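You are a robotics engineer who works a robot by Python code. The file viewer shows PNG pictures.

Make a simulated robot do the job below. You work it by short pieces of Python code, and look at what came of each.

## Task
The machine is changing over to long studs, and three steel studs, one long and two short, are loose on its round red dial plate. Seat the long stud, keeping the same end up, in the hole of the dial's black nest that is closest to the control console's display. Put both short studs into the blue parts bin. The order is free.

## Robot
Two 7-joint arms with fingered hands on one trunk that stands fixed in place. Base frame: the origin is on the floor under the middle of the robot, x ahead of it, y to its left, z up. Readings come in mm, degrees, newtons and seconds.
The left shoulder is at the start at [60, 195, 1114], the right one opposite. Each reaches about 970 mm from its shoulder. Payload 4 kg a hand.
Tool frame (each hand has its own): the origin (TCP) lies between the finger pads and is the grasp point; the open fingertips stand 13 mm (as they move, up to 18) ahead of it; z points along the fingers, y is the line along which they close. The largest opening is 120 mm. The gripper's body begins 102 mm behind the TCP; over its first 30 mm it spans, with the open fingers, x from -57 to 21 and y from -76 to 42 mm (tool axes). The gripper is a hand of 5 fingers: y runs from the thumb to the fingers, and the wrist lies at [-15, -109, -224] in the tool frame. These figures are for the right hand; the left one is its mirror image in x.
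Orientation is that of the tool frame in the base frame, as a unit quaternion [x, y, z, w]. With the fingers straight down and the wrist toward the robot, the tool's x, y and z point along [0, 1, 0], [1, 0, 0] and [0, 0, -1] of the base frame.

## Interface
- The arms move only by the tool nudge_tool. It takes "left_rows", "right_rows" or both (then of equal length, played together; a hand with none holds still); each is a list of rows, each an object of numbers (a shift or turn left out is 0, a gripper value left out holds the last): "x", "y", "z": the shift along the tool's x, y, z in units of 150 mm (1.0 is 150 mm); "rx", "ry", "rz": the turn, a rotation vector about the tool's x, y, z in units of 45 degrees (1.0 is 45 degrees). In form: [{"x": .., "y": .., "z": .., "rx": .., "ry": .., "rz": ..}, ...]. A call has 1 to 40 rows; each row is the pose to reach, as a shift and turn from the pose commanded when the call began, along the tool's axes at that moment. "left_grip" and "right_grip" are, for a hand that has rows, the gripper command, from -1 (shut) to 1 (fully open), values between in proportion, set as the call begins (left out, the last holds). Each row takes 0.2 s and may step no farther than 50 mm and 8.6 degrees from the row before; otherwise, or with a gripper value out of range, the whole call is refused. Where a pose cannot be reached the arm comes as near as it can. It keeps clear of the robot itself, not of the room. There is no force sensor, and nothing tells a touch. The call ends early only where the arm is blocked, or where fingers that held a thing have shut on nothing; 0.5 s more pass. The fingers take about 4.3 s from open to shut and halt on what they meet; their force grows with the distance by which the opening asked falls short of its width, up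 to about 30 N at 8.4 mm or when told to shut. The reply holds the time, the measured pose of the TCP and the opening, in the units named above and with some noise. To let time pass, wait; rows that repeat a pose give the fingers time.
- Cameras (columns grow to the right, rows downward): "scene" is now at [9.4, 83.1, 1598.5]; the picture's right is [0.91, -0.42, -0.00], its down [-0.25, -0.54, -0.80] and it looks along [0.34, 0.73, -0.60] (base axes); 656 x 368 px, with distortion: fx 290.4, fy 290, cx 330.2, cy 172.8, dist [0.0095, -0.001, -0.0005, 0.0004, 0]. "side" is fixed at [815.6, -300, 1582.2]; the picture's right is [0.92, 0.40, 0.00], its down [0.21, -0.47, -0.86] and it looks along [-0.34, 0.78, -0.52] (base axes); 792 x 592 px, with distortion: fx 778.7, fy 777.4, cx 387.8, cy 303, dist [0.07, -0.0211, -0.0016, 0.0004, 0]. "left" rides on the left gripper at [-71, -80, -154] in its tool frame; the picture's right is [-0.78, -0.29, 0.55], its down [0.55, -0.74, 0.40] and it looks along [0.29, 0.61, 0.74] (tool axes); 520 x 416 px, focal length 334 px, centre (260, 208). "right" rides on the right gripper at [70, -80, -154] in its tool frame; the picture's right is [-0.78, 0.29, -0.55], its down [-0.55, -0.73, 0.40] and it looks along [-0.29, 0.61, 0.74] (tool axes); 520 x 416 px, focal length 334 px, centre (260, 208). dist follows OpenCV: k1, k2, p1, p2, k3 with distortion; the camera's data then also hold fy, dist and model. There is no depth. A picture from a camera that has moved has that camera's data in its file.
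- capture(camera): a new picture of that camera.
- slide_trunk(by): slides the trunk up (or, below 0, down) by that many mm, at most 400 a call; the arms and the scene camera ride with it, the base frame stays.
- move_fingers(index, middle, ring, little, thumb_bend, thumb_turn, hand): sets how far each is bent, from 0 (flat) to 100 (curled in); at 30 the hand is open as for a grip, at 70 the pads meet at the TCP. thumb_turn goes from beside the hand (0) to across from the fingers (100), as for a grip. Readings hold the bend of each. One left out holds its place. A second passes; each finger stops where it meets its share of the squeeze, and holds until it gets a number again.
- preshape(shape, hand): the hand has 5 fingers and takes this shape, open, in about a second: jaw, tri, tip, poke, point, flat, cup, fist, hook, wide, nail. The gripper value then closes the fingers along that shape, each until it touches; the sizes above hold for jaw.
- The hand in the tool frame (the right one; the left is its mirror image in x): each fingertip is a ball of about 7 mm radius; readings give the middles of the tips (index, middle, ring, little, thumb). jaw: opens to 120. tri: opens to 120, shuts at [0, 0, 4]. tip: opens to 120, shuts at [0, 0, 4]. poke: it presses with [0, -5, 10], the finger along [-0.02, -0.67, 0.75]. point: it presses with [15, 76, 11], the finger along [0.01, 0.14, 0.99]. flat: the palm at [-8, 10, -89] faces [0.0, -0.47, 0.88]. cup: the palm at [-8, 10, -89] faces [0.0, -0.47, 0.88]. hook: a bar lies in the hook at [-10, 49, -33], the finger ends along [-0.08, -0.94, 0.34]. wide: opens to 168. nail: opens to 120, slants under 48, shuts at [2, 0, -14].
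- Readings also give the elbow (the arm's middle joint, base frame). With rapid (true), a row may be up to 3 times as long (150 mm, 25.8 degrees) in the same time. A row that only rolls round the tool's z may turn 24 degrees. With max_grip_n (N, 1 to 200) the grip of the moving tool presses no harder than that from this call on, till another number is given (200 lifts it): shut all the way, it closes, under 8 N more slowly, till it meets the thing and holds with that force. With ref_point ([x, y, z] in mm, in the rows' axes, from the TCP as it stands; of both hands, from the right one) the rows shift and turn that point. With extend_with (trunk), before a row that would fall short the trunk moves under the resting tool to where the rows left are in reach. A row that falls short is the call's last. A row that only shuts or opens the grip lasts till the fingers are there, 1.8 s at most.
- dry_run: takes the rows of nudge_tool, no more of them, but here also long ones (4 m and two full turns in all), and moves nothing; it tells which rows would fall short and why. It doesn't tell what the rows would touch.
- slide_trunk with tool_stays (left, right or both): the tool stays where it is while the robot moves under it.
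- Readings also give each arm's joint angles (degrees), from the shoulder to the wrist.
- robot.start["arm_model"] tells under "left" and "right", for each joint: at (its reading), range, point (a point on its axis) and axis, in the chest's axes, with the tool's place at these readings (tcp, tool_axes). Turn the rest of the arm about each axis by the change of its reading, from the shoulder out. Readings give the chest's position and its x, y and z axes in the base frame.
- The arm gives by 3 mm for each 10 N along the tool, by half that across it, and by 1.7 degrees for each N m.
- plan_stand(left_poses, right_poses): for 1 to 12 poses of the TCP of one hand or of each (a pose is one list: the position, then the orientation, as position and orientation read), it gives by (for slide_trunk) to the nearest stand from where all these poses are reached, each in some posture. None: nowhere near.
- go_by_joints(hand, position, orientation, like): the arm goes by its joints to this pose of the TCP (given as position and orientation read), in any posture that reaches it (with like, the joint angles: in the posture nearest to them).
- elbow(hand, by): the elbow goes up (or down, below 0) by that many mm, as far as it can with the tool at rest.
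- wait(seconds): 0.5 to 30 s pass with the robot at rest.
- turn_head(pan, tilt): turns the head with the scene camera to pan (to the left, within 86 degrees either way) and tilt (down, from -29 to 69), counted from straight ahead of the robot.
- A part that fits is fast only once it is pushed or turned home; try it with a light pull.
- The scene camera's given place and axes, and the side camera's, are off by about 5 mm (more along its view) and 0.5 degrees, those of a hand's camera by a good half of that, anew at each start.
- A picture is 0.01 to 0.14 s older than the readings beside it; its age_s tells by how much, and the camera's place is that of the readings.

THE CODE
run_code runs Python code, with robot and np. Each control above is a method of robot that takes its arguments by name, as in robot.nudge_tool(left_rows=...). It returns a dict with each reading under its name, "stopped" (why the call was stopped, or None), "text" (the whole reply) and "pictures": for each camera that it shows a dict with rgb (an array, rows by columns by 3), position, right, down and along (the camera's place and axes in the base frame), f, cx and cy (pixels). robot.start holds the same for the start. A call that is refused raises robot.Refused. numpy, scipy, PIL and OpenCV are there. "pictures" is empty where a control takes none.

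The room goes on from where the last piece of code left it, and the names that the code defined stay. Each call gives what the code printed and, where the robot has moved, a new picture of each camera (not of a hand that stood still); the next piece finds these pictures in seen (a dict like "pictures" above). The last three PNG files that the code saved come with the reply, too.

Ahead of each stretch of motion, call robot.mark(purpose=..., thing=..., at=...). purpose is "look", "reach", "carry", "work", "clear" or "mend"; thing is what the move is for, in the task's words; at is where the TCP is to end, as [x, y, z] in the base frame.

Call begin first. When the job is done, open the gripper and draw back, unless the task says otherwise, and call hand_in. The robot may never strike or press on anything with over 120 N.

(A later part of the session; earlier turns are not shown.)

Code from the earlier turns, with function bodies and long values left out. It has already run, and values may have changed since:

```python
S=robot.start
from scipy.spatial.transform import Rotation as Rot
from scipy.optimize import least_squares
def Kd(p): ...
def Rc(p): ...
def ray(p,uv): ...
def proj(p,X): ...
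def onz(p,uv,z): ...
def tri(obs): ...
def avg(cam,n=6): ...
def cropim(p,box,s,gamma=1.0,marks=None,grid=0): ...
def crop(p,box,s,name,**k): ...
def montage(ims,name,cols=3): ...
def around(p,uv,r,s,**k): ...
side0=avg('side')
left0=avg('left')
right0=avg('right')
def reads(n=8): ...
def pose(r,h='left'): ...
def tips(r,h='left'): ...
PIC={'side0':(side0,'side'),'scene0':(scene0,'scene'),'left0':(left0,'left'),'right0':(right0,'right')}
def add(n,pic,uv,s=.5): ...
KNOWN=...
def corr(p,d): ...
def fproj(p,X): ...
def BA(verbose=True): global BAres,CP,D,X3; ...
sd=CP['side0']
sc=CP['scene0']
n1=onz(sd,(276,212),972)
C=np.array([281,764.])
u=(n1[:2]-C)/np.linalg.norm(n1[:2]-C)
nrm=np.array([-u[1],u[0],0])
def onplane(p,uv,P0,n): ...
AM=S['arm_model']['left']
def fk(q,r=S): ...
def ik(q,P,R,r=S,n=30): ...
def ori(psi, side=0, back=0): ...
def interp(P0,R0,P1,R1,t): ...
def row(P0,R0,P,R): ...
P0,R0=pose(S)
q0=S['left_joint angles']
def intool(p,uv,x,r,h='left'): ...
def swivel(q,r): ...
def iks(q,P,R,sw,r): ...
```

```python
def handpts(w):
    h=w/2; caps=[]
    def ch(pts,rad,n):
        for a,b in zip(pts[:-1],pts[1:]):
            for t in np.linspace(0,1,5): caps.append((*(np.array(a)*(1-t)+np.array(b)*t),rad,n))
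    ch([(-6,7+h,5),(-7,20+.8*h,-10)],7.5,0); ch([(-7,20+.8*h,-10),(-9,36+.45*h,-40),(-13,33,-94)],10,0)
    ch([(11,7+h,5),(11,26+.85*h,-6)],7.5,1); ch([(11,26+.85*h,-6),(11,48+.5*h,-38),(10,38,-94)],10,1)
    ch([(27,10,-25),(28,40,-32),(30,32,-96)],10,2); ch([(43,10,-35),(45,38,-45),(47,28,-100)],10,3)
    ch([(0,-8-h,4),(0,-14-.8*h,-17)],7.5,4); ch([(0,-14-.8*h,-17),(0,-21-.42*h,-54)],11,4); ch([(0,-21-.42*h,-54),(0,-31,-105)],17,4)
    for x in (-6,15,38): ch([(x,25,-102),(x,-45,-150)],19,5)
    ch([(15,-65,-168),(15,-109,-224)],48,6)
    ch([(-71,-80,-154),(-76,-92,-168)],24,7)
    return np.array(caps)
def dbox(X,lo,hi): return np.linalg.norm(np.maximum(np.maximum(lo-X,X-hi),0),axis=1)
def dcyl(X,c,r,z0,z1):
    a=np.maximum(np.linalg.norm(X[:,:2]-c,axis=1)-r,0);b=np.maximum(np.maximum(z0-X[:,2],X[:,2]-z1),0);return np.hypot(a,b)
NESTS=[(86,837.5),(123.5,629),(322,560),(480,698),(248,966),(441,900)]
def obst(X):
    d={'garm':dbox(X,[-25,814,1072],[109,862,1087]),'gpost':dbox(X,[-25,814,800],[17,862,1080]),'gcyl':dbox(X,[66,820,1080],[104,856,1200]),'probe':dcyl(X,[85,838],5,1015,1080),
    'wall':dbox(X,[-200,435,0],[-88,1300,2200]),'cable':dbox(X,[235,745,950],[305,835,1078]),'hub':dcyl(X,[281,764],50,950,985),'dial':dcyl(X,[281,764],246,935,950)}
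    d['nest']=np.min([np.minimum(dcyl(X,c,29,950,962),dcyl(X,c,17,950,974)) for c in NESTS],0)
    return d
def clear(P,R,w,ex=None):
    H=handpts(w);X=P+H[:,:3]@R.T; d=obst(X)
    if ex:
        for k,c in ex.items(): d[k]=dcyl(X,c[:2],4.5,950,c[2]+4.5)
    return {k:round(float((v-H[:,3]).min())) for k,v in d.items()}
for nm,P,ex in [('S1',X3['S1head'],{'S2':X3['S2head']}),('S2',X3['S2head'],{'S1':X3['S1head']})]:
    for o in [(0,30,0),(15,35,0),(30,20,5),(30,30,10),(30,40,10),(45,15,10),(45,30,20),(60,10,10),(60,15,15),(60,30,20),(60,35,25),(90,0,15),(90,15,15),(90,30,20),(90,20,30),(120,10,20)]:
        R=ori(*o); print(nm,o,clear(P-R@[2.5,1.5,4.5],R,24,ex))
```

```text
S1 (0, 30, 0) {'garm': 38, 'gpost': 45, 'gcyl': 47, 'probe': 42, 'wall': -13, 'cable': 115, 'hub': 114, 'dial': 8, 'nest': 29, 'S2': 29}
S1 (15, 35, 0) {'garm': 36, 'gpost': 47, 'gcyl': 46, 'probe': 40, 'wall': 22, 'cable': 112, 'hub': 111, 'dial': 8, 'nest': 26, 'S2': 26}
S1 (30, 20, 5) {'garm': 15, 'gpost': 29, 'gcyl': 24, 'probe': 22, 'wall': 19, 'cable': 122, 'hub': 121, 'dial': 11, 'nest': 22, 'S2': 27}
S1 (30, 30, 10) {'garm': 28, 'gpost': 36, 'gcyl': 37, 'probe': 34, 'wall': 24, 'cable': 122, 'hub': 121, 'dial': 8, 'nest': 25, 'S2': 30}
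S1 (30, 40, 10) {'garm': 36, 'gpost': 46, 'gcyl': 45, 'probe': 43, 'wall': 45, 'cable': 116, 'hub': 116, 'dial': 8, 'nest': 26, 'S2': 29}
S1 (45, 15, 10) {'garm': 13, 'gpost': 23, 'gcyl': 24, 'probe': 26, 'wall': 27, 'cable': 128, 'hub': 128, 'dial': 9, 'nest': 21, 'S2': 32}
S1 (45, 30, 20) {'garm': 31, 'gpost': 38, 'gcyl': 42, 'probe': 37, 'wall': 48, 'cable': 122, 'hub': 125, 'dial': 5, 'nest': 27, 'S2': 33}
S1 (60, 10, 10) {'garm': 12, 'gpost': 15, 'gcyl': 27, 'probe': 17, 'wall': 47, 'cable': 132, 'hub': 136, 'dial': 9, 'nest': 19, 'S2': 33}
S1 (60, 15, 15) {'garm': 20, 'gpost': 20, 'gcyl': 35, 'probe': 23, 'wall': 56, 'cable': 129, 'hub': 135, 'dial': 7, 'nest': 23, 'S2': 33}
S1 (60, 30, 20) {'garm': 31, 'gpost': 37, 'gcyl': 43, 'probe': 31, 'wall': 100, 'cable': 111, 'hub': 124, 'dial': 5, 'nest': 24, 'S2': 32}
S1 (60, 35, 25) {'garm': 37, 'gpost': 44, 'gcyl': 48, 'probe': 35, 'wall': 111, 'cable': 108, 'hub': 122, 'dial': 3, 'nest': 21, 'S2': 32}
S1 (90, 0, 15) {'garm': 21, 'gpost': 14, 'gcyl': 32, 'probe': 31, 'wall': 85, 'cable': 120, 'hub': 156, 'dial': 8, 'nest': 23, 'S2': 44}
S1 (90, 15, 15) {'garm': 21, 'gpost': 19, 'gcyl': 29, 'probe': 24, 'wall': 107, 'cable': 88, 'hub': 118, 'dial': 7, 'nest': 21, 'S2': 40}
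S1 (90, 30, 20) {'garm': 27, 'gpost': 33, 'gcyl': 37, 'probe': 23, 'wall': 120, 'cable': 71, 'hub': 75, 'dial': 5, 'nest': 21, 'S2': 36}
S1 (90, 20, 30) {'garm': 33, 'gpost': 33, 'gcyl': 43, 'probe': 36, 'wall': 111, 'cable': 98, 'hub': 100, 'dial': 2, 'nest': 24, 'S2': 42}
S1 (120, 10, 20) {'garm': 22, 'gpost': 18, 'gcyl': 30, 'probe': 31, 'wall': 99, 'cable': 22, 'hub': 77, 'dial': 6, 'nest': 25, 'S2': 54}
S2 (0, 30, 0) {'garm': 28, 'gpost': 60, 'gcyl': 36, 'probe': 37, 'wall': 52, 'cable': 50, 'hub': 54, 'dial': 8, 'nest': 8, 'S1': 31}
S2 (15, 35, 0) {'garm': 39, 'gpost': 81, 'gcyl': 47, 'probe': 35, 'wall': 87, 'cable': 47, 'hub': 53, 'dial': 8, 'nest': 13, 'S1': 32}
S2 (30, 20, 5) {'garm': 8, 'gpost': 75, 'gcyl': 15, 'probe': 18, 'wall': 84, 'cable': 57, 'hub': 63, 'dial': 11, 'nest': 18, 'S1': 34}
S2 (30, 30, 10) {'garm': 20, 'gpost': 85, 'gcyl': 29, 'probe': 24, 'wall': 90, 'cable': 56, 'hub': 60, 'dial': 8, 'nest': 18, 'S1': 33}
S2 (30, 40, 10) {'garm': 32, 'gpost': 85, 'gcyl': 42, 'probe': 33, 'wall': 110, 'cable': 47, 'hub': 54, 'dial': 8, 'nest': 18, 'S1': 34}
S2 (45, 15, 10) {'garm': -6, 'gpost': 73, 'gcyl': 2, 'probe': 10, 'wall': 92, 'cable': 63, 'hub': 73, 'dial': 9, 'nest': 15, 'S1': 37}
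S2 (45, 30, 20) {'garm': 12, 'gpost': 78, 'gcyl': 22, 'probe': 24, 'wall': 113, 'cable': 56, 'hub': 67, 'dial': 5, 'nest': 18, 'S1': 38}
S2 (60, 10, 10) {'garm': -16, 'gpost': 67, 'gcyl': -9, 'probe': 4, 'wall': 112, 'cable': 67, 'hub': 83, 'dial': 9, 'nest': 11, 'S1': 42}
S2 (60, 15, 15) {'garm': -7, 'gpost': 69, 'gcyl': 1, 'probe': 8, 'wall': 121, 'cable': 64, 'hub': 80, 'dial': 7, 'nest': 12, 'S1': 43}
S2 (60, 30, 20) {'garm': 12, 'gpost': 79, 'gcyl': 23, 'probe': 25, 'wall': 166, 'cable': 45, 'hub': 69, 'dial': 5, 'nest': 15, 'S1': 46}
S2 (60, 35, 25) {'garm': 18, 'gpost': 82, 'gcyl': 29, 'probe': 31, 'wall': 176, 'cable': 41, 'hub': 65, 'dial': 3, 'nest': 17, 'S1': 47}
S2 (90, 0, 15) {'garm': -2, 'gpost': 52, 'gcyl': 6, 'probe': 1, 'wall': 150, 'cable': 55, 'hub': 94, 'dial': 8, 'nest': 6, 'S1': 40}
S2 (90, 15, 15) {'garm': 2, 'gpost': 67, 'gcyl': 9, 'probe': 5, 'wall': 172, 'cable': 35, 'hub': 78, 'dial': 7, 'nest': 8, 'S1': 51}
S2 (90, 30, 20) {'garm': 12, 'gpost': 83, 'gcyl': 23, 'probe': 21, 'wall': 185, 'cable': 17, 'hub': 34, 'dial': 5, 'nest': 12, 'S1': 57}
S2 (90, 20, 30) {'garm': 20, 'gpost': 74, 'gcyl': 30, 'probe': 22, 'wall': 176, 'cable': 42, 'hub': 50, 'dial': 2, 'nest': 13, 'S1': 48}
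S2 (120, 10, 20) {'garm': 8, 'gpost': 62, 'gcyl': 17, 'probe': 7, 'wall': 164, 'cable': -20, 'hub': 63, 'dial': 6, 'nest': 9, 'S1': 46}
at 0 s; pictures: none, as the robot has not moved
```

```python
RG=np.array(AM['range'])
def ikl(q,P,R,r,n=25):
    q=np.array(q,float)
    for i in range(n):
        p,Rr,pts,axs=fk(q,r); e=np.r_[(P-p)/300,Rot.from_matrix(R@Rr.T).as_rotvec()]
        if np.linalg.norm(e)<3e-4: break
        J=np.vstack([np.cross(axs,p-pts).T/300,axs.T]); W=np.ones(7)
        for k in range(3):
            Jw=J*W; dq=Jw.T@np.linalg.solve(Jw@Jw.T+1e-3*np.eye(6),e); dq=np.degrees(dq*min(1,.15/max(1e-9,np.abs(dq).max())))
            bad=((q+dq<RG[:,0]+2)&(dq<0))|((q+dq>RG[:,1]-2)&(dq>0))
            if not bad.any(): break
            W[bad]=0
        q+=dq
    return q,np.linalg.norm(e)
def armclear(q,r):
    pts=fk(q,r)[2]; X=np.array([a*(1-t)+b*t for a,b in [(pts[1],pts[3]),(pts[3],pts[4]),(pts[4],pts[5])] for t in np.linspace(0,1,8)])
    return float(dbox(X,[-400,430,0],[-88,1300,2200]).min()-62)
def sim(q,way,r,names):
    for (Pa,Ra),(Pb,Rb),nm in zip(way[:-1],way[1:],names):
        m=1e9;em=0;tv=0
        for t in np.linspace(0,1,16)[1:]:
            q2,e=ikl(q,*interp(Pa,Ra,Pb,Rb,t),r); tv=max(tv,np.abs(q2-q).max());q=q2; m=min(m,armclear(q,r));em=max(em,e)
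        print('  ',nm,q.round(0),'elb',fk(q,r)[2][3].round(0),'clr',round(m),'err',round(em,3),'step',round(tv))
A=lambda *a:np.array(a,float)
o1=ori(50,25,12);o2=ori(30,35,8)
way=[(A(130,680,1050),o1),(X3['S1head'],o1),(A(130,680,1030),o1),(A(350,600,1040),ori(30,10,5)),(A(690,570,980),ori(10)),(A(700,570,850),ori(10)),(A(690,570,980),ori(10)),(A(350,600,1040),ori(25,15,5)),(A(160,700,1030),o2),(X3['S2head'],o2)]
names=['pre1','S1','up','mid','overbin','bin','overbin','mid','pre2','S2']
for drop in (0,130,250,350):
    r=dict(S); r['chest position']=np.array(S['chest position'])-[0,0,drop]; print(drop)
    sim(q0,[(P0-[0,0,drop],R0),(P0-[0,0,min(drop,130)],R0)]+way,r,['st']+names)
print(robot.dry_run(left_rows=[row(P0,R0,*w) for w in way])['text'])
print(robot.plan_stand(left_poses=[list(map(float,np.r_[P,Rot.from_matrix(R).as_quat()])) for P,R in way])['text'])
```

```text
0
   st [ 20. -23.  -9. 107.  -0.  55. -36.] elb [ -38.  282. 1442.] clr 88 err 0.0 step 1
   pre1 [104. -20.  29. 137.  -9. -14. -18.] elb [ 100.  234. 1463.] clr 89 err 0.0 step 11
   S1 [108.   2.  22. 126. -21. -24. -20.] elb [  59.  362. 1425.] clr 49 err 0.0 step 2
   up [105. -17.  31. 137.  -3. -16. -24.] elb [  99.  250. 1460.] clr 54 err 0.0 step 1
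   mid [ 87. -12.  40. 126.  -6.   6. -16.] elb [  82.  270. 1458.] clr 131 err 0.0 step 2
   overbin [ 63.  52.  67.  75. -79.  47.  19.] elb [ 221.  491. 1222.] clr 88 err 0.0 step 47
   bin [ 62.  62.  59.  75. -89.  37.  24.] elb [ 239.  497. 1158.] clr 181 err 0.0 step 1
   overbin [ 63.  52.  67.  75. -79.  47.  19.] elb [ 221.  490. 1222.] clr 181 err 0.0 step 1
   mid [114. -21.  55. 136. -72. -17.  43.] elb [ 133.  228. 1458.] clr 90 err 0.0 step 23
   pre2 [126. -17.  47. 139. -33. -28. -13.] elb [ 130.  266. 1453.] clr 128 err 0.0 step 4
   S2 [126.   8.  48. 121. -24. -21. -39.] elb [  40.  384. 1411.] clr 74 err 0.0 step 2
130
   st [ 20. -23.  -9. 107.  -0.  55. -36.] elb [ -38.  282. 1312.] clr 88 err 0.0 step 1
   pre1 [ 78. -30.   7. 128. -28.  10.  -4.] elb [  33.  169. 1335.] clr 89 err 0.0 step 7
   S1 [ 54. -15. -27. 122. -32.  -2. -12.] elb [  12.  279. 1323.] clr 49 err 0.0 step 4
   up [ 82. -29.  10. 130. -25.   6.  -5.] elb [  47.  174. 1336.] clr 54 err 0.0 step 4
   mid [ 55. -19.  15. 115. -16.  27.  -7.] elb [  22.  244. 1331.] clr 122 err 0.0 step 2
   overbin [ 40.  35.  35.  58. -38.  51.  -2.] elb [ 250.  410. 1190.] clr 141 err 0.0 step 8
   bin [ 42.  41.  29.  68. -41.  34.   2.] elb [ 263.  426. 1158.] clr 204 err 0.0 step 1
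   overbin [ 40.  36.  35.  58. -38.  51.  -2.] elb [ 250.  410. 1190.] clr 204 err 0.0 step 1
   mid [ 56. -20.  16. 117. -18.  25. -12.] elb [  21.  239. 1332.] clr 142 err 0.0 step 8
   pre2 [ 64. -26.  -1. 128. -25.   5. -27.] elb [   7.  205. 1333.] clr 103 err 0.0 step 2
   S2 [ 24. -14. -48. 116. -29.  -0. -34.] elb [  -7.  314. 1309.] clr 54 err 0.0 step 5
250
   st [ 19. -20.  -4.  86.  -3.  72. -29.] elb [ -22.  288. 1194.] clr 88 err 0.0 step 2
   pre1 [ 58. -34.  -1. 112. -33.  33.  -3.] elb [ -28.  170. 1205.] clr 89 err 0.0 step 4
   S1 [ 46. -24. -26. 109. -28.  20. -17.] elb [ -29.  243. 1202.] clr 34 err 0.0 step 2
   up [ 60. -34.  -1. 115. -34.  29.  -2.] elb [ -22.  168. 1206.] clr 37 err 0.0 step 2
   mid [ 41. -20.   8.  98. -21.  48.  -5.] elb [   0.  256. 1206.] clr 98 err 0.0 step 2
   overbin [ 32.  50.  80.  22. -83.  82.  -6.] elb [ 313.  375. 1033.] clr 128 err 0.005 step 56
   bin [  3.  53. -68.  36.  55.  64. -35.] elb [ 349.  307. 1034.] clr 217 err 0.013 step 73
   overbin [ 32.  51.  84.  22. -86.  83.  -6.] elb [ 314.  375. 1031.] clr 217 err 0.005 step 47
   mid [ -63.   34. -134.   88.   39.   56.  -52.] elb [ 165.  164. 1200.] clr 217 err 0.008 step 110
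   pre2 [ -30.   39. -145.   95.   72.   60.  -98.] elb [ 243.  217. 1166.] clr 133 err 0.039 step 14
   S2 [  -3.   32. -126.   87.   84.   60. -107.] elb [ 232.  319. 1147.] clr 90 err 0.019 step 13
350
   st [ 16. -12.  -0.  61.  -5.  90. -25.] elb [  25.  305. 1097.] clr 88 err 0.0 step 4
   pre1 [ 46. -31.  -3.  94. -37.  51.  -4.] elb [ -46.  203. 1100.] clr 78 err 0.0 step 3
   S1 [ 38. -26. -25.  94. -31.  38. -17.] elb [ -48.  248. 1096.] clr 22 err 0.0 step 2
   up [ 47. -32.  -3.  98. -37.  48.  -3.] elb [ -48.  196. 1100.] clr 25 err 0.0 step 2
   mid [ 33. -15.   8.  78. -24.  65.  -4.] elb [  16.  281. 1103.] clr 84 err 0.0 step 2
   overbin [ 25.  45.  86.  16. -92.  89.  -7.] elb [306. 346. 968.] clr 121 err 0.163 step 36
   bin [ 24.  54.  85.  10. -92.  82. -13.] elb [339. 343. 924.] clr 217 err 0.15 step 9
   overbin [ 32.  45.  88.  27. -89.  89.  -2.] elb [291. 374. 962.] clr 216 err 0.167 step 9
   mid [  27.   27.  140.    5. -161.  110.  -25.] elb [ 193.  343. 1056.] clr 206 err 0.273 step 43
   pre2 [  54.   22.  145.    5. -161.  103.  -45.] elb [ 140.  378. 1055.] clr 168 err 0.416 step 2
   S2 [  64.   32.  145.    5. -161.   92.  -46.] elb [ 151.  428. 1013.] clr 162 err 0.434 step 1
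every row is in reach
left fingertips at the last pose, as now bent (base frame): [[182.0, 830.0, 973.0], [173.0, 841.0, 982.0], [167.0, 850.0, 996.0], [164.0, 851.0, 1019.0], [64.0, 766.0, 960.0]]
by: 0.0
at 0 s; pictures: scene, side
```

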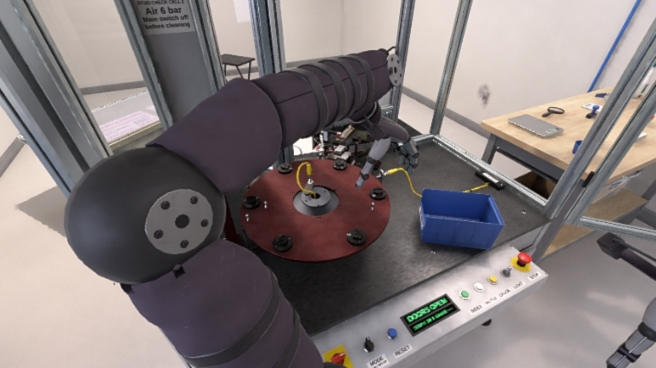

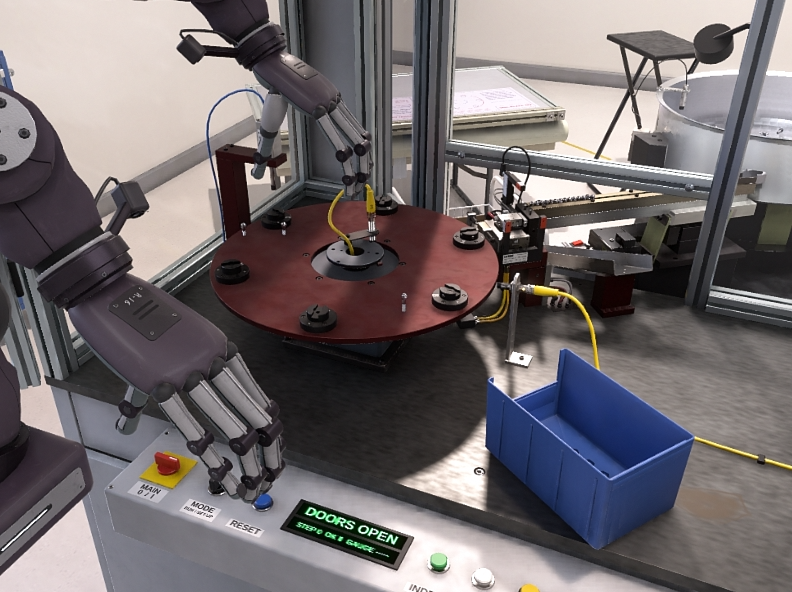

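```python
def show(r):
    for k in ['stopped','time','left_position','left_orientation','left_grip_width','left_bend','left_fingertips','left_joint angles','left_elbow','chest position']: print(k,r.get(k))
robot.mark(purpose='reach',thing='short stud',at=[122.,797.,973.])
r=robot.preshape(shape='tri',hand='left'); show(r)
r=robot.slide_trunk(by=-130); show(r); last=r; print(r['text'][:200])
```

```text
stopped None
time 0.9
left_position [346.1, 500.7, 1207.9]
left_orientation [0.707, 0.707, -0.001, 0.0]
left_grip_width 120.0
left_bend [30.0, 30.0, 92.0, 92.0, 30.0, 97.0]
left_fingertips [[-9.9, 67.5, 5.1], [9.1, 66.7, 5.0], [23.7, -11.4, -58.8], [38.2, -11.0, -66.8], [0.4, -67.1, 0.8]]
left_joint angles [20.3, -23.2, -8.1, 107.3, -0.3, 54.4, -35.6]
left_elbow [-39.3, 277.0, 1442.2]
chest position [1.3, 0.3, 1112.5]
stopped None
time 3.2
left_position [346.3, 499.9, 1076.9]
left_orientation [0.707, 0.707, -0.001, 0.0]
left_grip_width 119.8
left_bend [30.0, 30.0, 95.0, 96.0, 30.0, 97.0]
left_fingertips [[-9.9, 67.5, 5.1], [9.1, 66.7, 5.0], [23.8, -10.3, -66.1], [37.8, -9.8, -73.7], [0.4, -67.1, 0.8]]
left_joint angles [20.1, -23.2, -8.3, 107.1, -0.3, 54.6, -35.6]
left_elbow [-41.2, 282.6, 1313.0]
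chest position [1.9, 1.1, 983.5]
time: 3.2
left_position: [346.3, 499.9, 1076.9]
left_orientation: [0.707, 0.707, -0.001, 0.0]
left_grip_width: 119.8
left_shape: tri
left_bend: [30.0, 30.0, 95.0, 96.0, 30.0, 97.0]
left_fingertips: [[
at 3 s; pictures: scene, right, left, side
```

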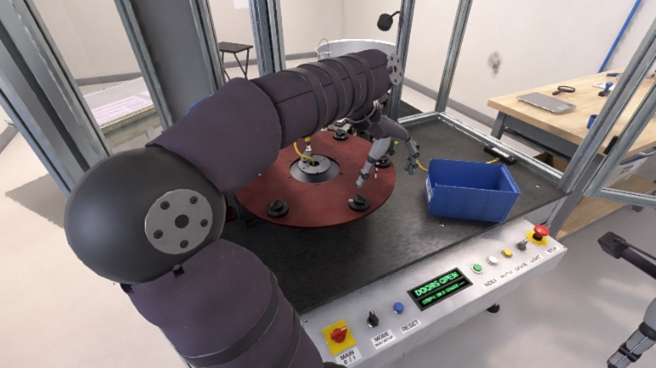

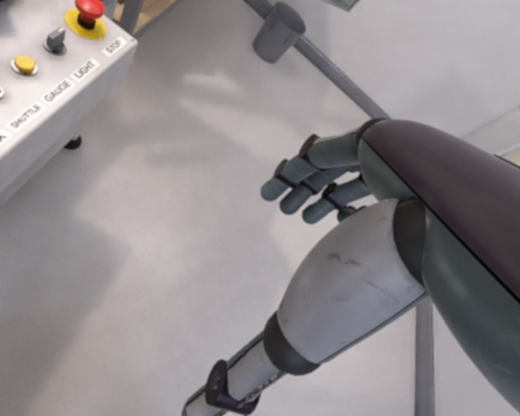

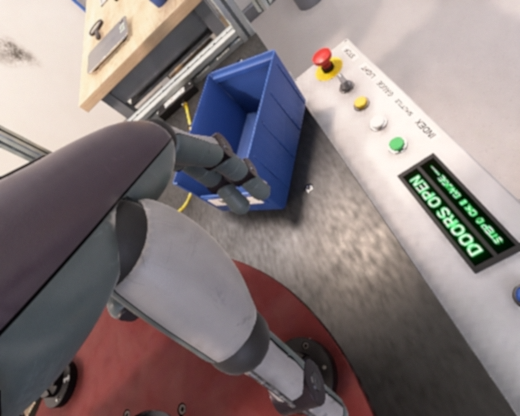

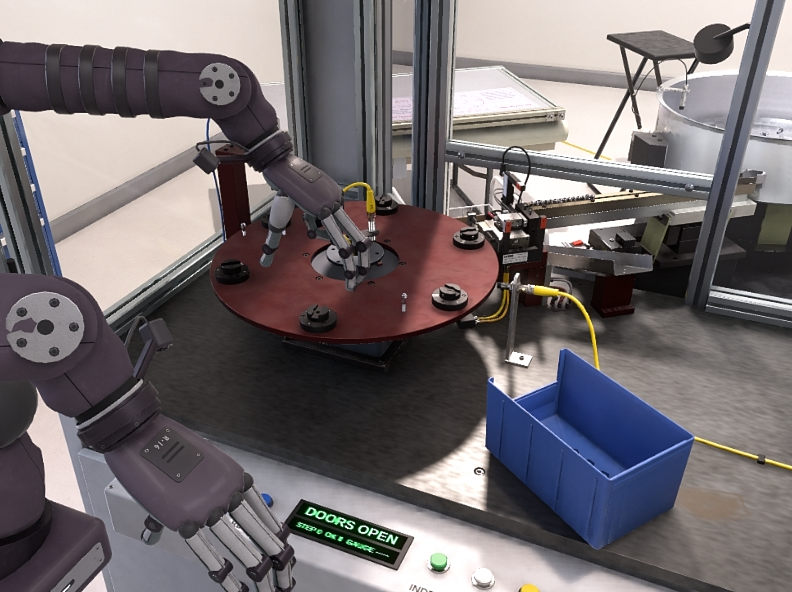

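```python
left1=avg('left');side1=avg('side');scene1=avg('scene');right1=avg('right',3)
for p in (left0,left1,right0,right1,scene1): print(p['position'],np.round(p['right'],4).tolist(),np.round(p['along'],4).tolist())
montage([cropim(left1,(290,30,520,290),3,grid=10),cropim(left1,(0,330,230,416),3,grid=10)],'a.png',2)
crop(side1,(190,90,400,310),5,'b.png',grid=10,gamma=.7,marks=proj(sd,tips(last)))
from scipy.interpolate import CubicSpline, PchipInterpolator
from scipy.spatial.transform import RotationSpline
def path(way,v=32,w=5.5,ease=True):
    # smooth path through waypoints [(P,R)], first is the present pose; v mm and w deg a row at the most
    L=[max(np.linalg.norm(b[0]-a[0])/v,np.degrees(Rot.from_matrix(a[1].T@b[1]).magnitude())/w,1e-3) for a,b in zip(way[:-1],way[1:])]
    s=np.r_[0,np.cumsum(L)]; Rb=way[0][1]
    f=PchipInterpolator(s,np.array([np.r_[P,Rot.from_matrix(Rb.T@R).as_rotvec()] for P,R in way]))
    ss=np.linspace(0,s[-1],400);Y=f(ss); d=np.diff(Y,axis=0)
    c=np.r_[0,np.cumsum(np.maximum(np.linalg.norm(d[:,:3],axis=1)/v,np.degrees(np.linalg.norm(d[:,3:],axis=1))/w)+1e-9)]
    n=int(np.ceil(c[-1]))+(2 if ease else 0)
    wt=np.ones(n)
    if ease: wt=np.minimum(np.minimum(np.arange(1,n+1),np.arange(n,0,-1)),3)/3
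    u=np.cumsum(wt)/wt.sum()*c[-1]
    return [(y[:3],Rb@Rot.from_rotvec(y[3:]).as_matrix()) for y in f(np.interp(u,c,ss))]
cmdP=A(346,501,1077);cmdR=ori(0)
def check(ps,w,ex=None,r=None):
    r=r or last; m={}; q=np.array(r['left_joint angles'])
    for i,(P,R) in enumerate(ps):
        c=clear(P,R,w(i) if callable(w) else w,ex); q,e=ikl(q,P,R,r); c['arm']=round(armclear(q,r))
        for k,v in c.items(): m[k]=min(m.get(k,1e9),v)
    print(len(ps),'rows',m,'q',q.round(0),'elbow',fk(q,r)[2][3].round(0))
def go(ps,width=None,**k):
    global cmdP,cmdR,last
    if width is not None: k['left_grip']=float(np.clip(width/60-1,-1,1))
    r=robot.nudge_tool(left_rows=[row(cmdP,cmdR,P,R) for P,R in ps],**k); last=r
    cmdP,cmdR=ps[-1]; show(r); P,R=pose(r); print('cmd',cmdP,'diff',P-cmdP,np.degrees(Rot.from_matrix(R@cmdR.T).as_rotvec())); return r
g2=X3['S2head']-o2@[0,1.5,4.5]
pre2=g2-o2[:,2]*60+A(5,-15,0)
ps=path([(cmdP,cmdR),(A(215,620,1060),ori(22,18,4)),(pre2,o2)],v=26)
print(pre2); check(ps,lambda i:max(30,120-i*5.5),{'S1':X3['S1head'],'S2':X3['S2head'],'L':X3['Lhead']})
print(robot.dry_run(left_rows=[row(cmdP,cmdR,*w) for w in ps])['text'])
```

```text
[ 266.2  431.9 1359.6] [-0.2906, -0.7857, -0.546] [0.6126, 0.2856, -0.737]
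[ 265.8  431.4 1231.9] [-0.2905, -0.7866, -0.5449] [0.6105, 0.2862, -0.7384]
[ 403.9  142.1 1319.2] [0.2919, -0.7838, 0.5481] [0.6113, -0.2879, -0.7372]
[ 404.8  141.9 1190.3] [0.2923, -0.7844, 0.5471] [0.6107, -0.2871, -0.738]
[   9.2   83.  1468. ] [0.9057, -0.4239, -0.0002] [0.3398, 0.7264, -0.5974]
[ 138.62  748.44 1022.48]
15 rows {'garm': 47, 'gpost': 116, 'gcyl': 54, 'probe': 74, 'wall': 120, 'cable': 20, 'hub': 61, 'dial': 58, 'nest': 58, 'S1': 64, 'S2': 59, 'L': 130, 'arm': 70} q [ 51. -21. -17. 121. -24.   6. -35.] elbow [  -6.  252. 1327.]
every row is in reach
left fingertips at the last pose, as now bent (base frame): [[198.0, 777.0, 1023.0], [190.0, 789.0, 1033.0], [130.0, 722.0, 1089.0], [125.0, 727.0, 1102.0], [80.0, 715.0, 1013.0]]
at 3 s; pictures: scene, side, a.png, b.png
```

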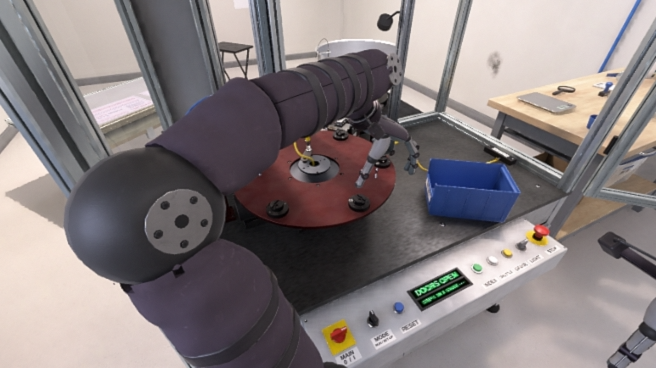

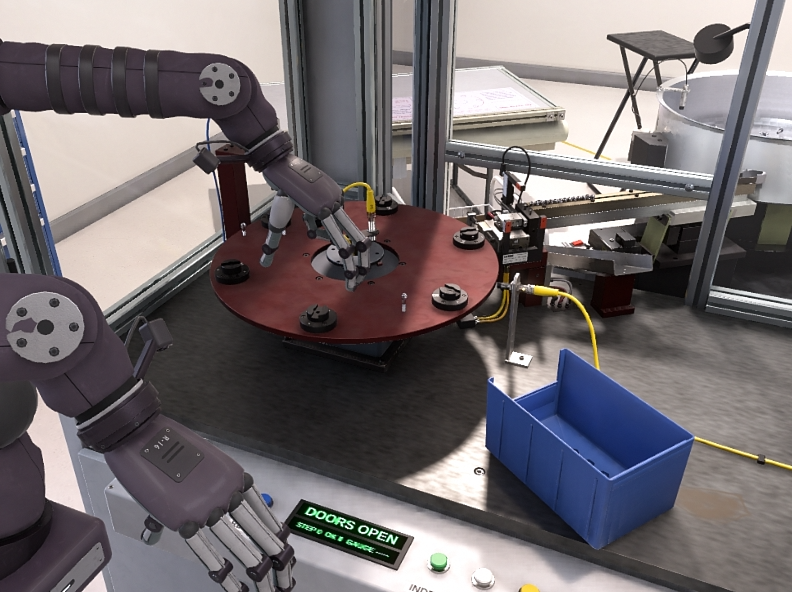

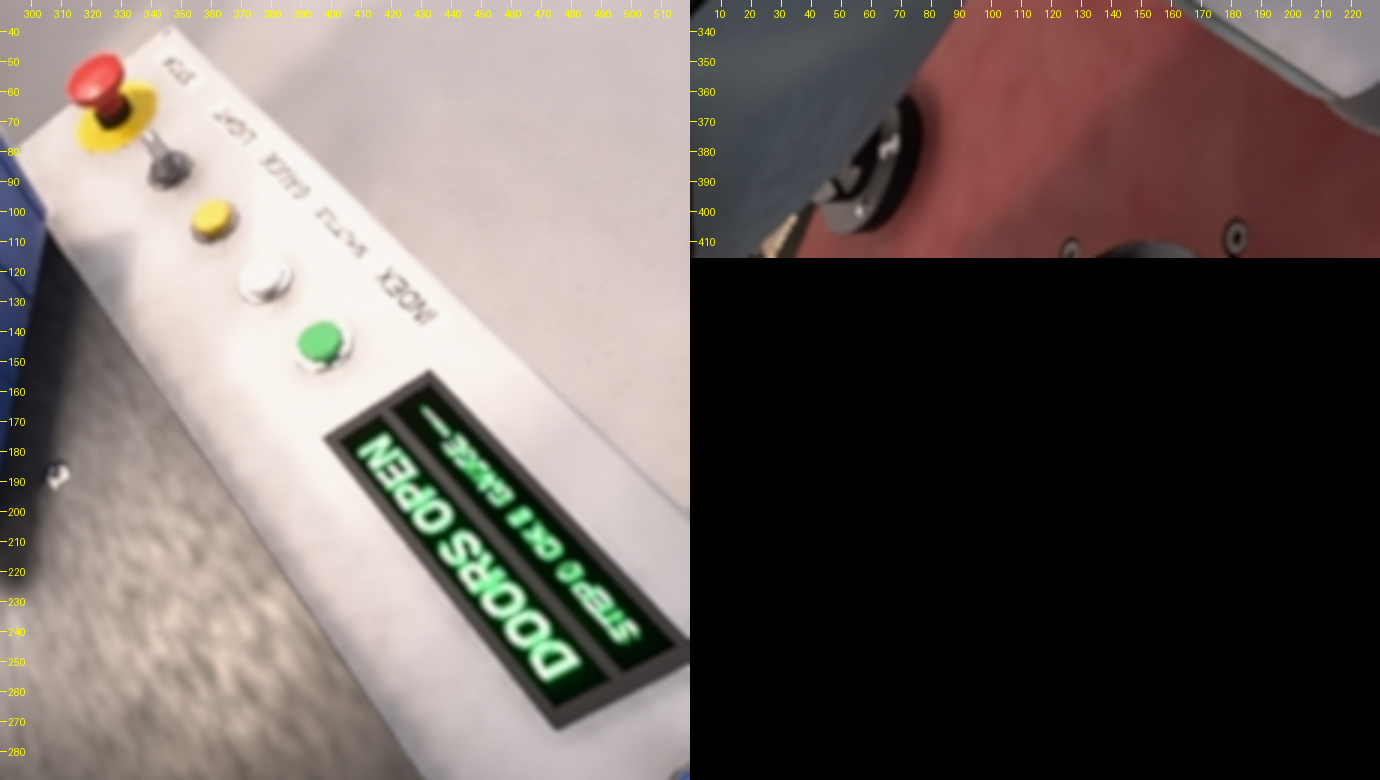

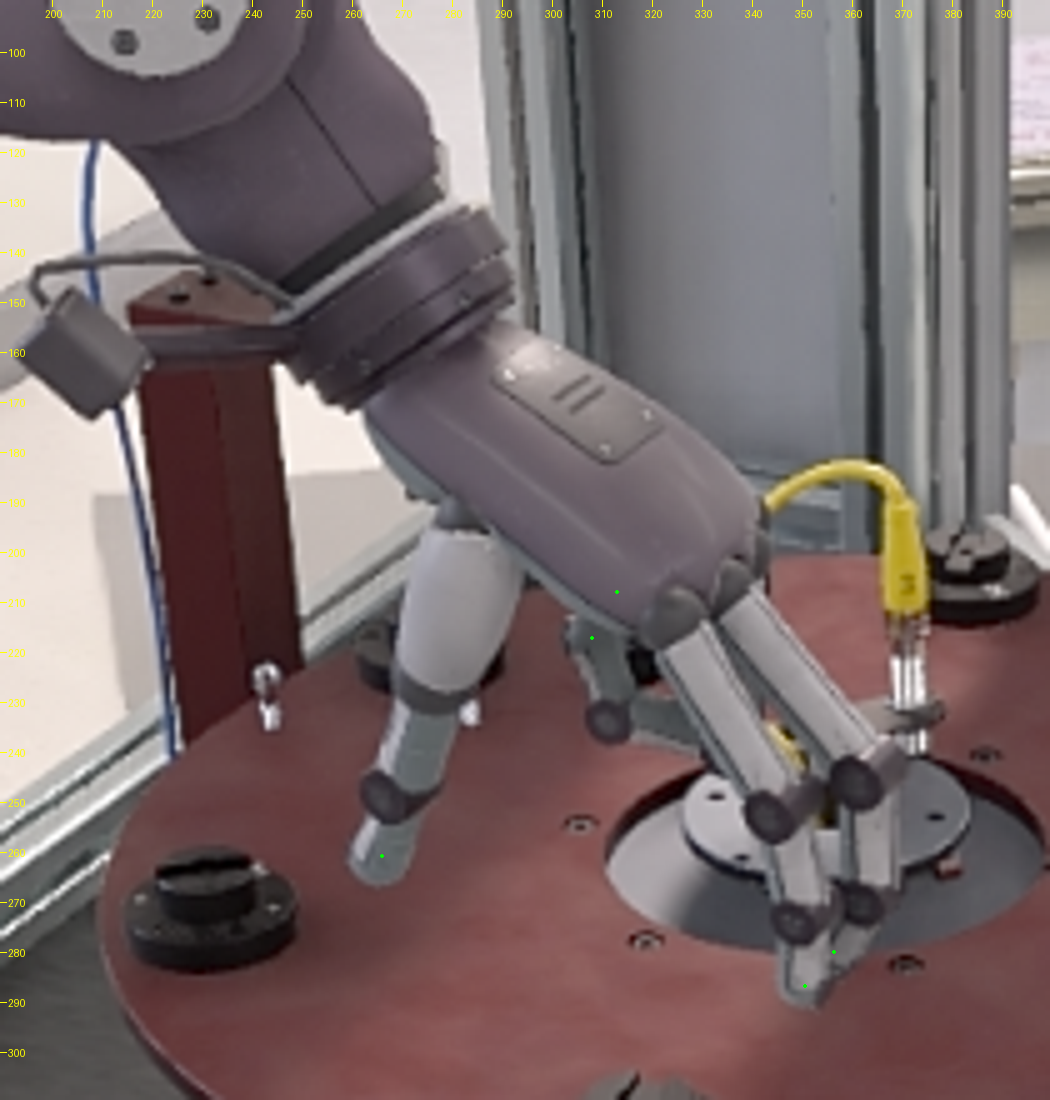

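```python
PIC['left1']=(left1,'left')
for n,uv in dict(dTL=(475.5,272.5),dTR=(396.5,175.3),dBR=(432.7,152.3),green=(396,142.7),yellow=(360,101.5),estop=(321.3,55.7),ccorner=(345.5,37.7),washer=(308.7,187.7),sc3=(181.7,408.8),sc4=(126.7,414)).items(): add(n,'left1',uv)
t1=tips(last); KNOWN+= [('side0',t1[4],(265.2,260.8),1.),('side0',t1[0],(350.3,285.7),1.)]
LOG={'left0':(A(346,501,1207),ori(0),S),'left1':(cmdP,cmdR,last)}
ps=path([(cmdP,cmdR),(A(200,615,1060),ori(22,18,4)),(pre2,o2)],v=25)
check(ps,lambda i:max(30,120-i*5.5),{'S1':X3['S1head'],'S2':X3['S2head']})
r=go(ps,width=28)
left2=avg('left');side2=avg('side');LOG['left2']=(cmdP,cmdR,last)
l2=corr(left2,D['left'])
crop(left2,(180,180,440,400),5,'a.png',grid=10,gamma=.7,marks=fproj(l2,np.vstack([tips(last),X3['S2head'],X3['S2base'],X3['S1head'],X3['S1base']])))
crop(side2,(195,90,365,260),6,'b.png',grid=10,gamma=.7,marks=proj(sd,tips(last)))
```

```text
16 rows {'garm': 47, 'gpost': 117, 'gcyl': 54, 'probe': 74, 'wall': 120, 'cable': 27, 'hub': 63, 'dial': 58, 'nest': 57, 'S1': 65, 'S2': 58, 'arm': 64} q [ 51. -21. -17. 121. -23.   6. -35.] elbow [  -6.  252. 1327.]
stopped None
time 7.7
left_position [136.9, 749.1, 1023.4]
left_orientation [0.458, 0.834, 0.208, -0.226]
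left_grip_width 27.4
left_bend [60.0, 61.0, 95.0, 96.0, 61.0, 100.0]
left_fingertips [[-9.6, 20.4, 5.8], [8.7, 21.8, 4.2], [23.8, -10.3, -66.1], [37.8, -9.8, -73.7], [-0.4, -22.6, 4.1]]
left_joint angles [50.3, -21.4, -17.6, 120.6, -23.6, 6.2, -34.8]
left_elbow [-9.2, 250.5, 1325.9]
chest position [1.7, 1.2, 983.5]
cmd [ 138.62  748.44 1022.48] diff [-1.72  0.66  0.92] [ 0.01 -0.05 -0.09]
at 8 s; pictures: scene, left, side, a.png, b.png
```

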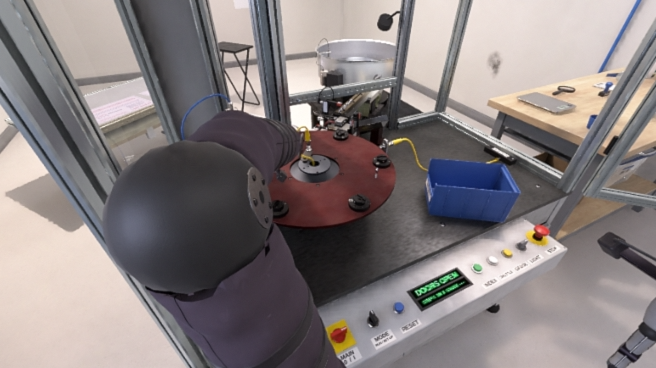

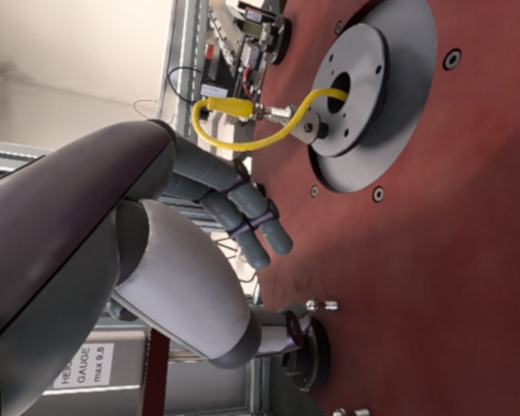

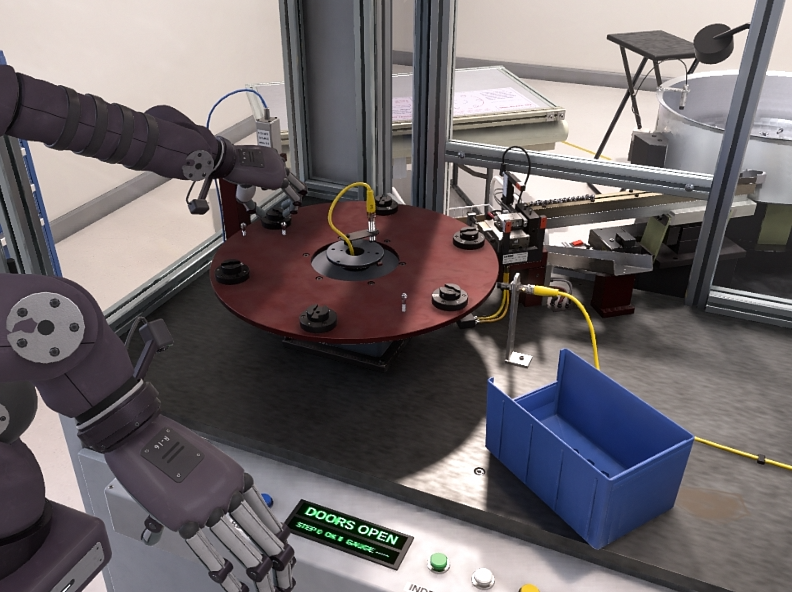

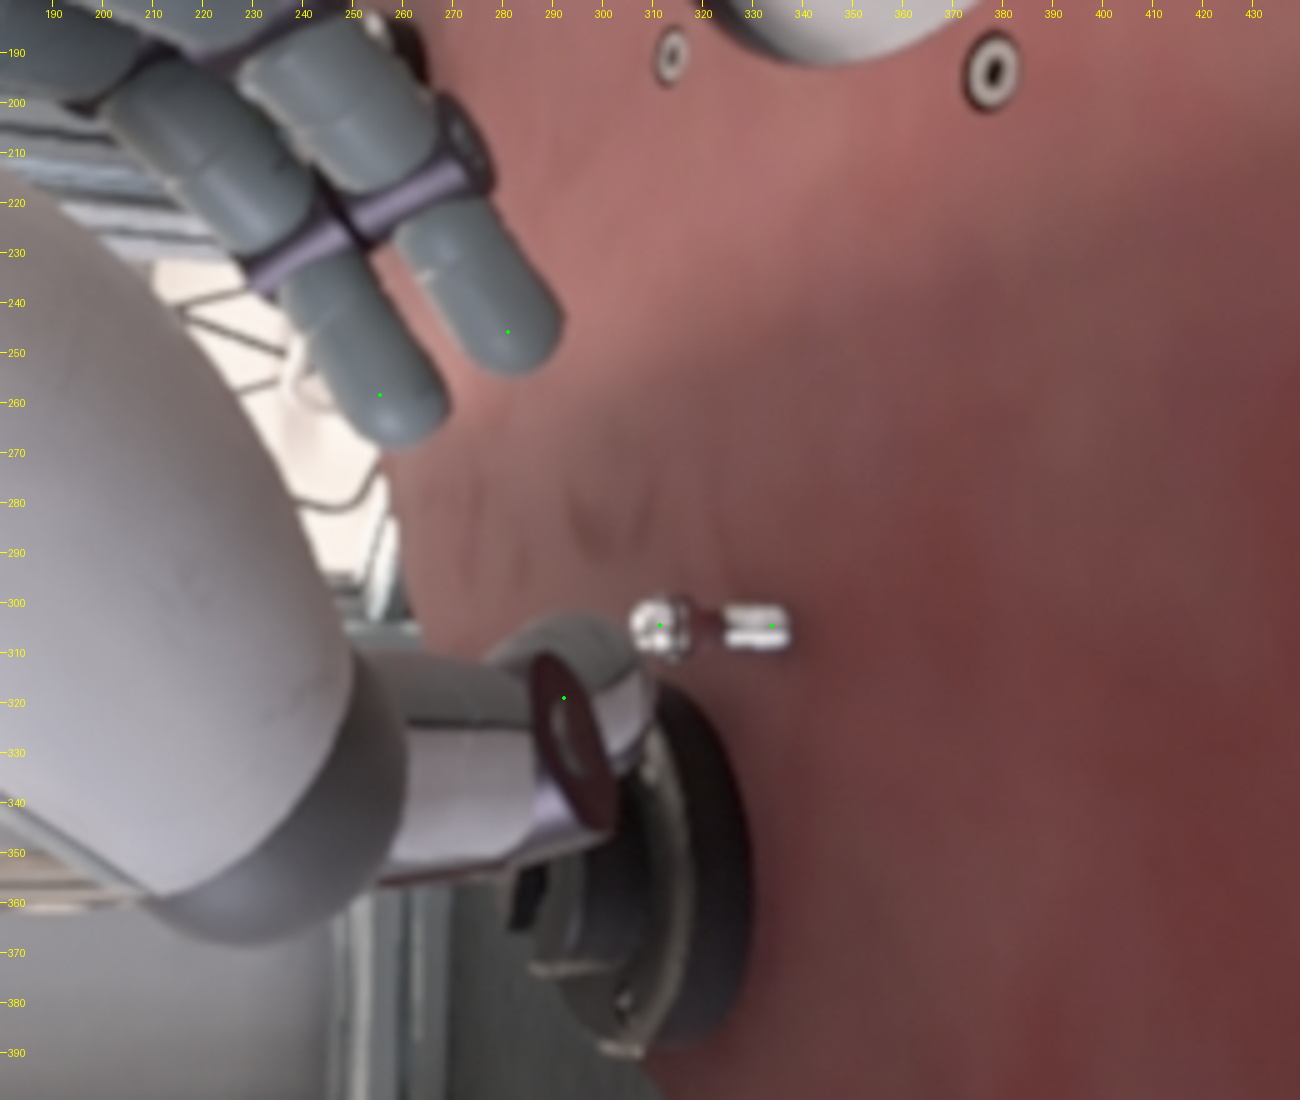

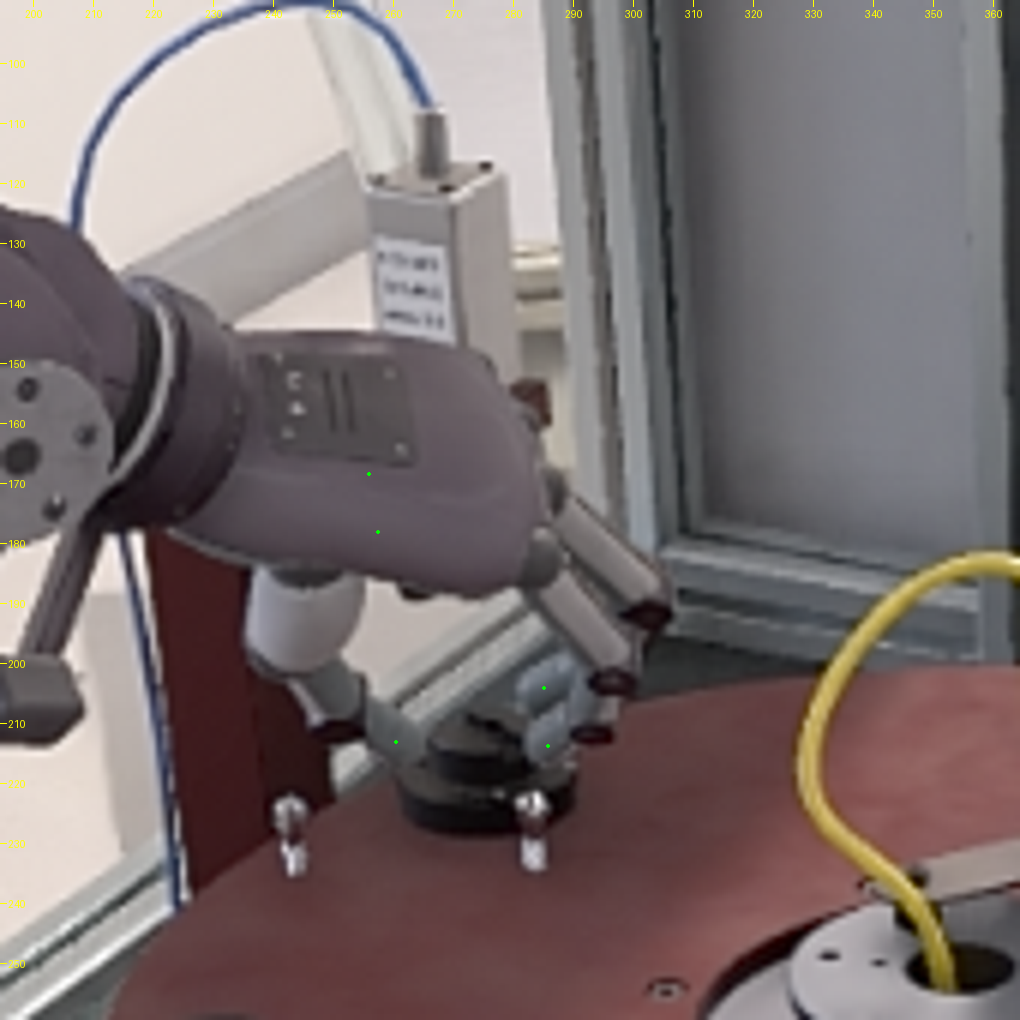

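```python
Ms=[];ts=[]
for k,p in [('left0',left0),('left1',left1),('left2',left2)]:
    P,R=pose(LOG[k][2]); Ms.append(LOG[k][1].T@Rc(p).T); ts.append(LOG[k][1].T@(p['position']-LOG[k][0])); print(k,ts[-1],R.T@(p['position']-P),P-LOG[k][0],fk(LOG[k][2]['left_joint angles'],LOG[k][2])[0]-LOG[k][0])
MR=Rot.from_matrix(Ms).mean().as_matrix(); MT=A(-70.6,-80,-154)
def fused(p,cP,cR,r):
    P1,R1=pose(r); R2=Rc(p).T@MR.T; R=Rot.from_matrix([cR,R1,R2]).mean([1,.7,1]).as_matrix(); P2=p['position']-R@MT
    return (1.5*cP+P1+P2)/3.5,R
def campic(p,P,R):
    q=dict(p); q['position']=P+R@MT; q['right'],q['down'],q['along']=(R@MR).T; return q
FUS={}
def reg(k,p):
    FUS[k]=fused(p,*LOG[k]); PIC[k]=(campic(p,*FUS[k]),'left'); return corr(PIC[k][0],D['left'])
for k,p in [('left0',left0),('left1',left1),('left2',left2)]: reg(k,p)
toolcam0=campic(left0,np.zeros(3),np.eye(3))
montage([around(left2,(320,305),22,10,grid=5,gamma=.8),around(left2,(352,400),22,10,grid=5,gamma=.8),around(left2,(452,59),22,10,grid=5),around(left2,(272,250),22,10,grid=5,gamma=.8),around(left2,(295,317),22,10,grid=5,gamma=.7),around(left2,(338,27),22,10,grid=5)],'a.png')
print(fproj(corr(PIC['left2'][0],D['left']),np.array([X3[n] for n in ['sc1','sc2','sc3','sc4','S1head','S1base']])))
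```

```text
left0 [ -69.1  -79.8 -152.6] [ -70.2  -79.2 -152.4] [-0.6  1.1  0.2] [-0.61 -1.7  -0.07]
left1 [ -69.6  -80.2 -154.9] [ -68.72  -80.72 -154.79] [ 0.3 -1.1 -0.1] [-0.47 -1.    1.29]
left2 [ -68.09  -80.77 -154.51] [ -70.02  -79.47 -154.54] [-1.72  0.66  0.92] [-0.97 -1.06  2.78]
[[374.61 192.41]
 [447.42  56.54]
 [405.82 -33.61]
 [335.03  26.77]
 [337.91 418.46]
 [364.38 415.17]]
at 8 s; pictures: a.png
```

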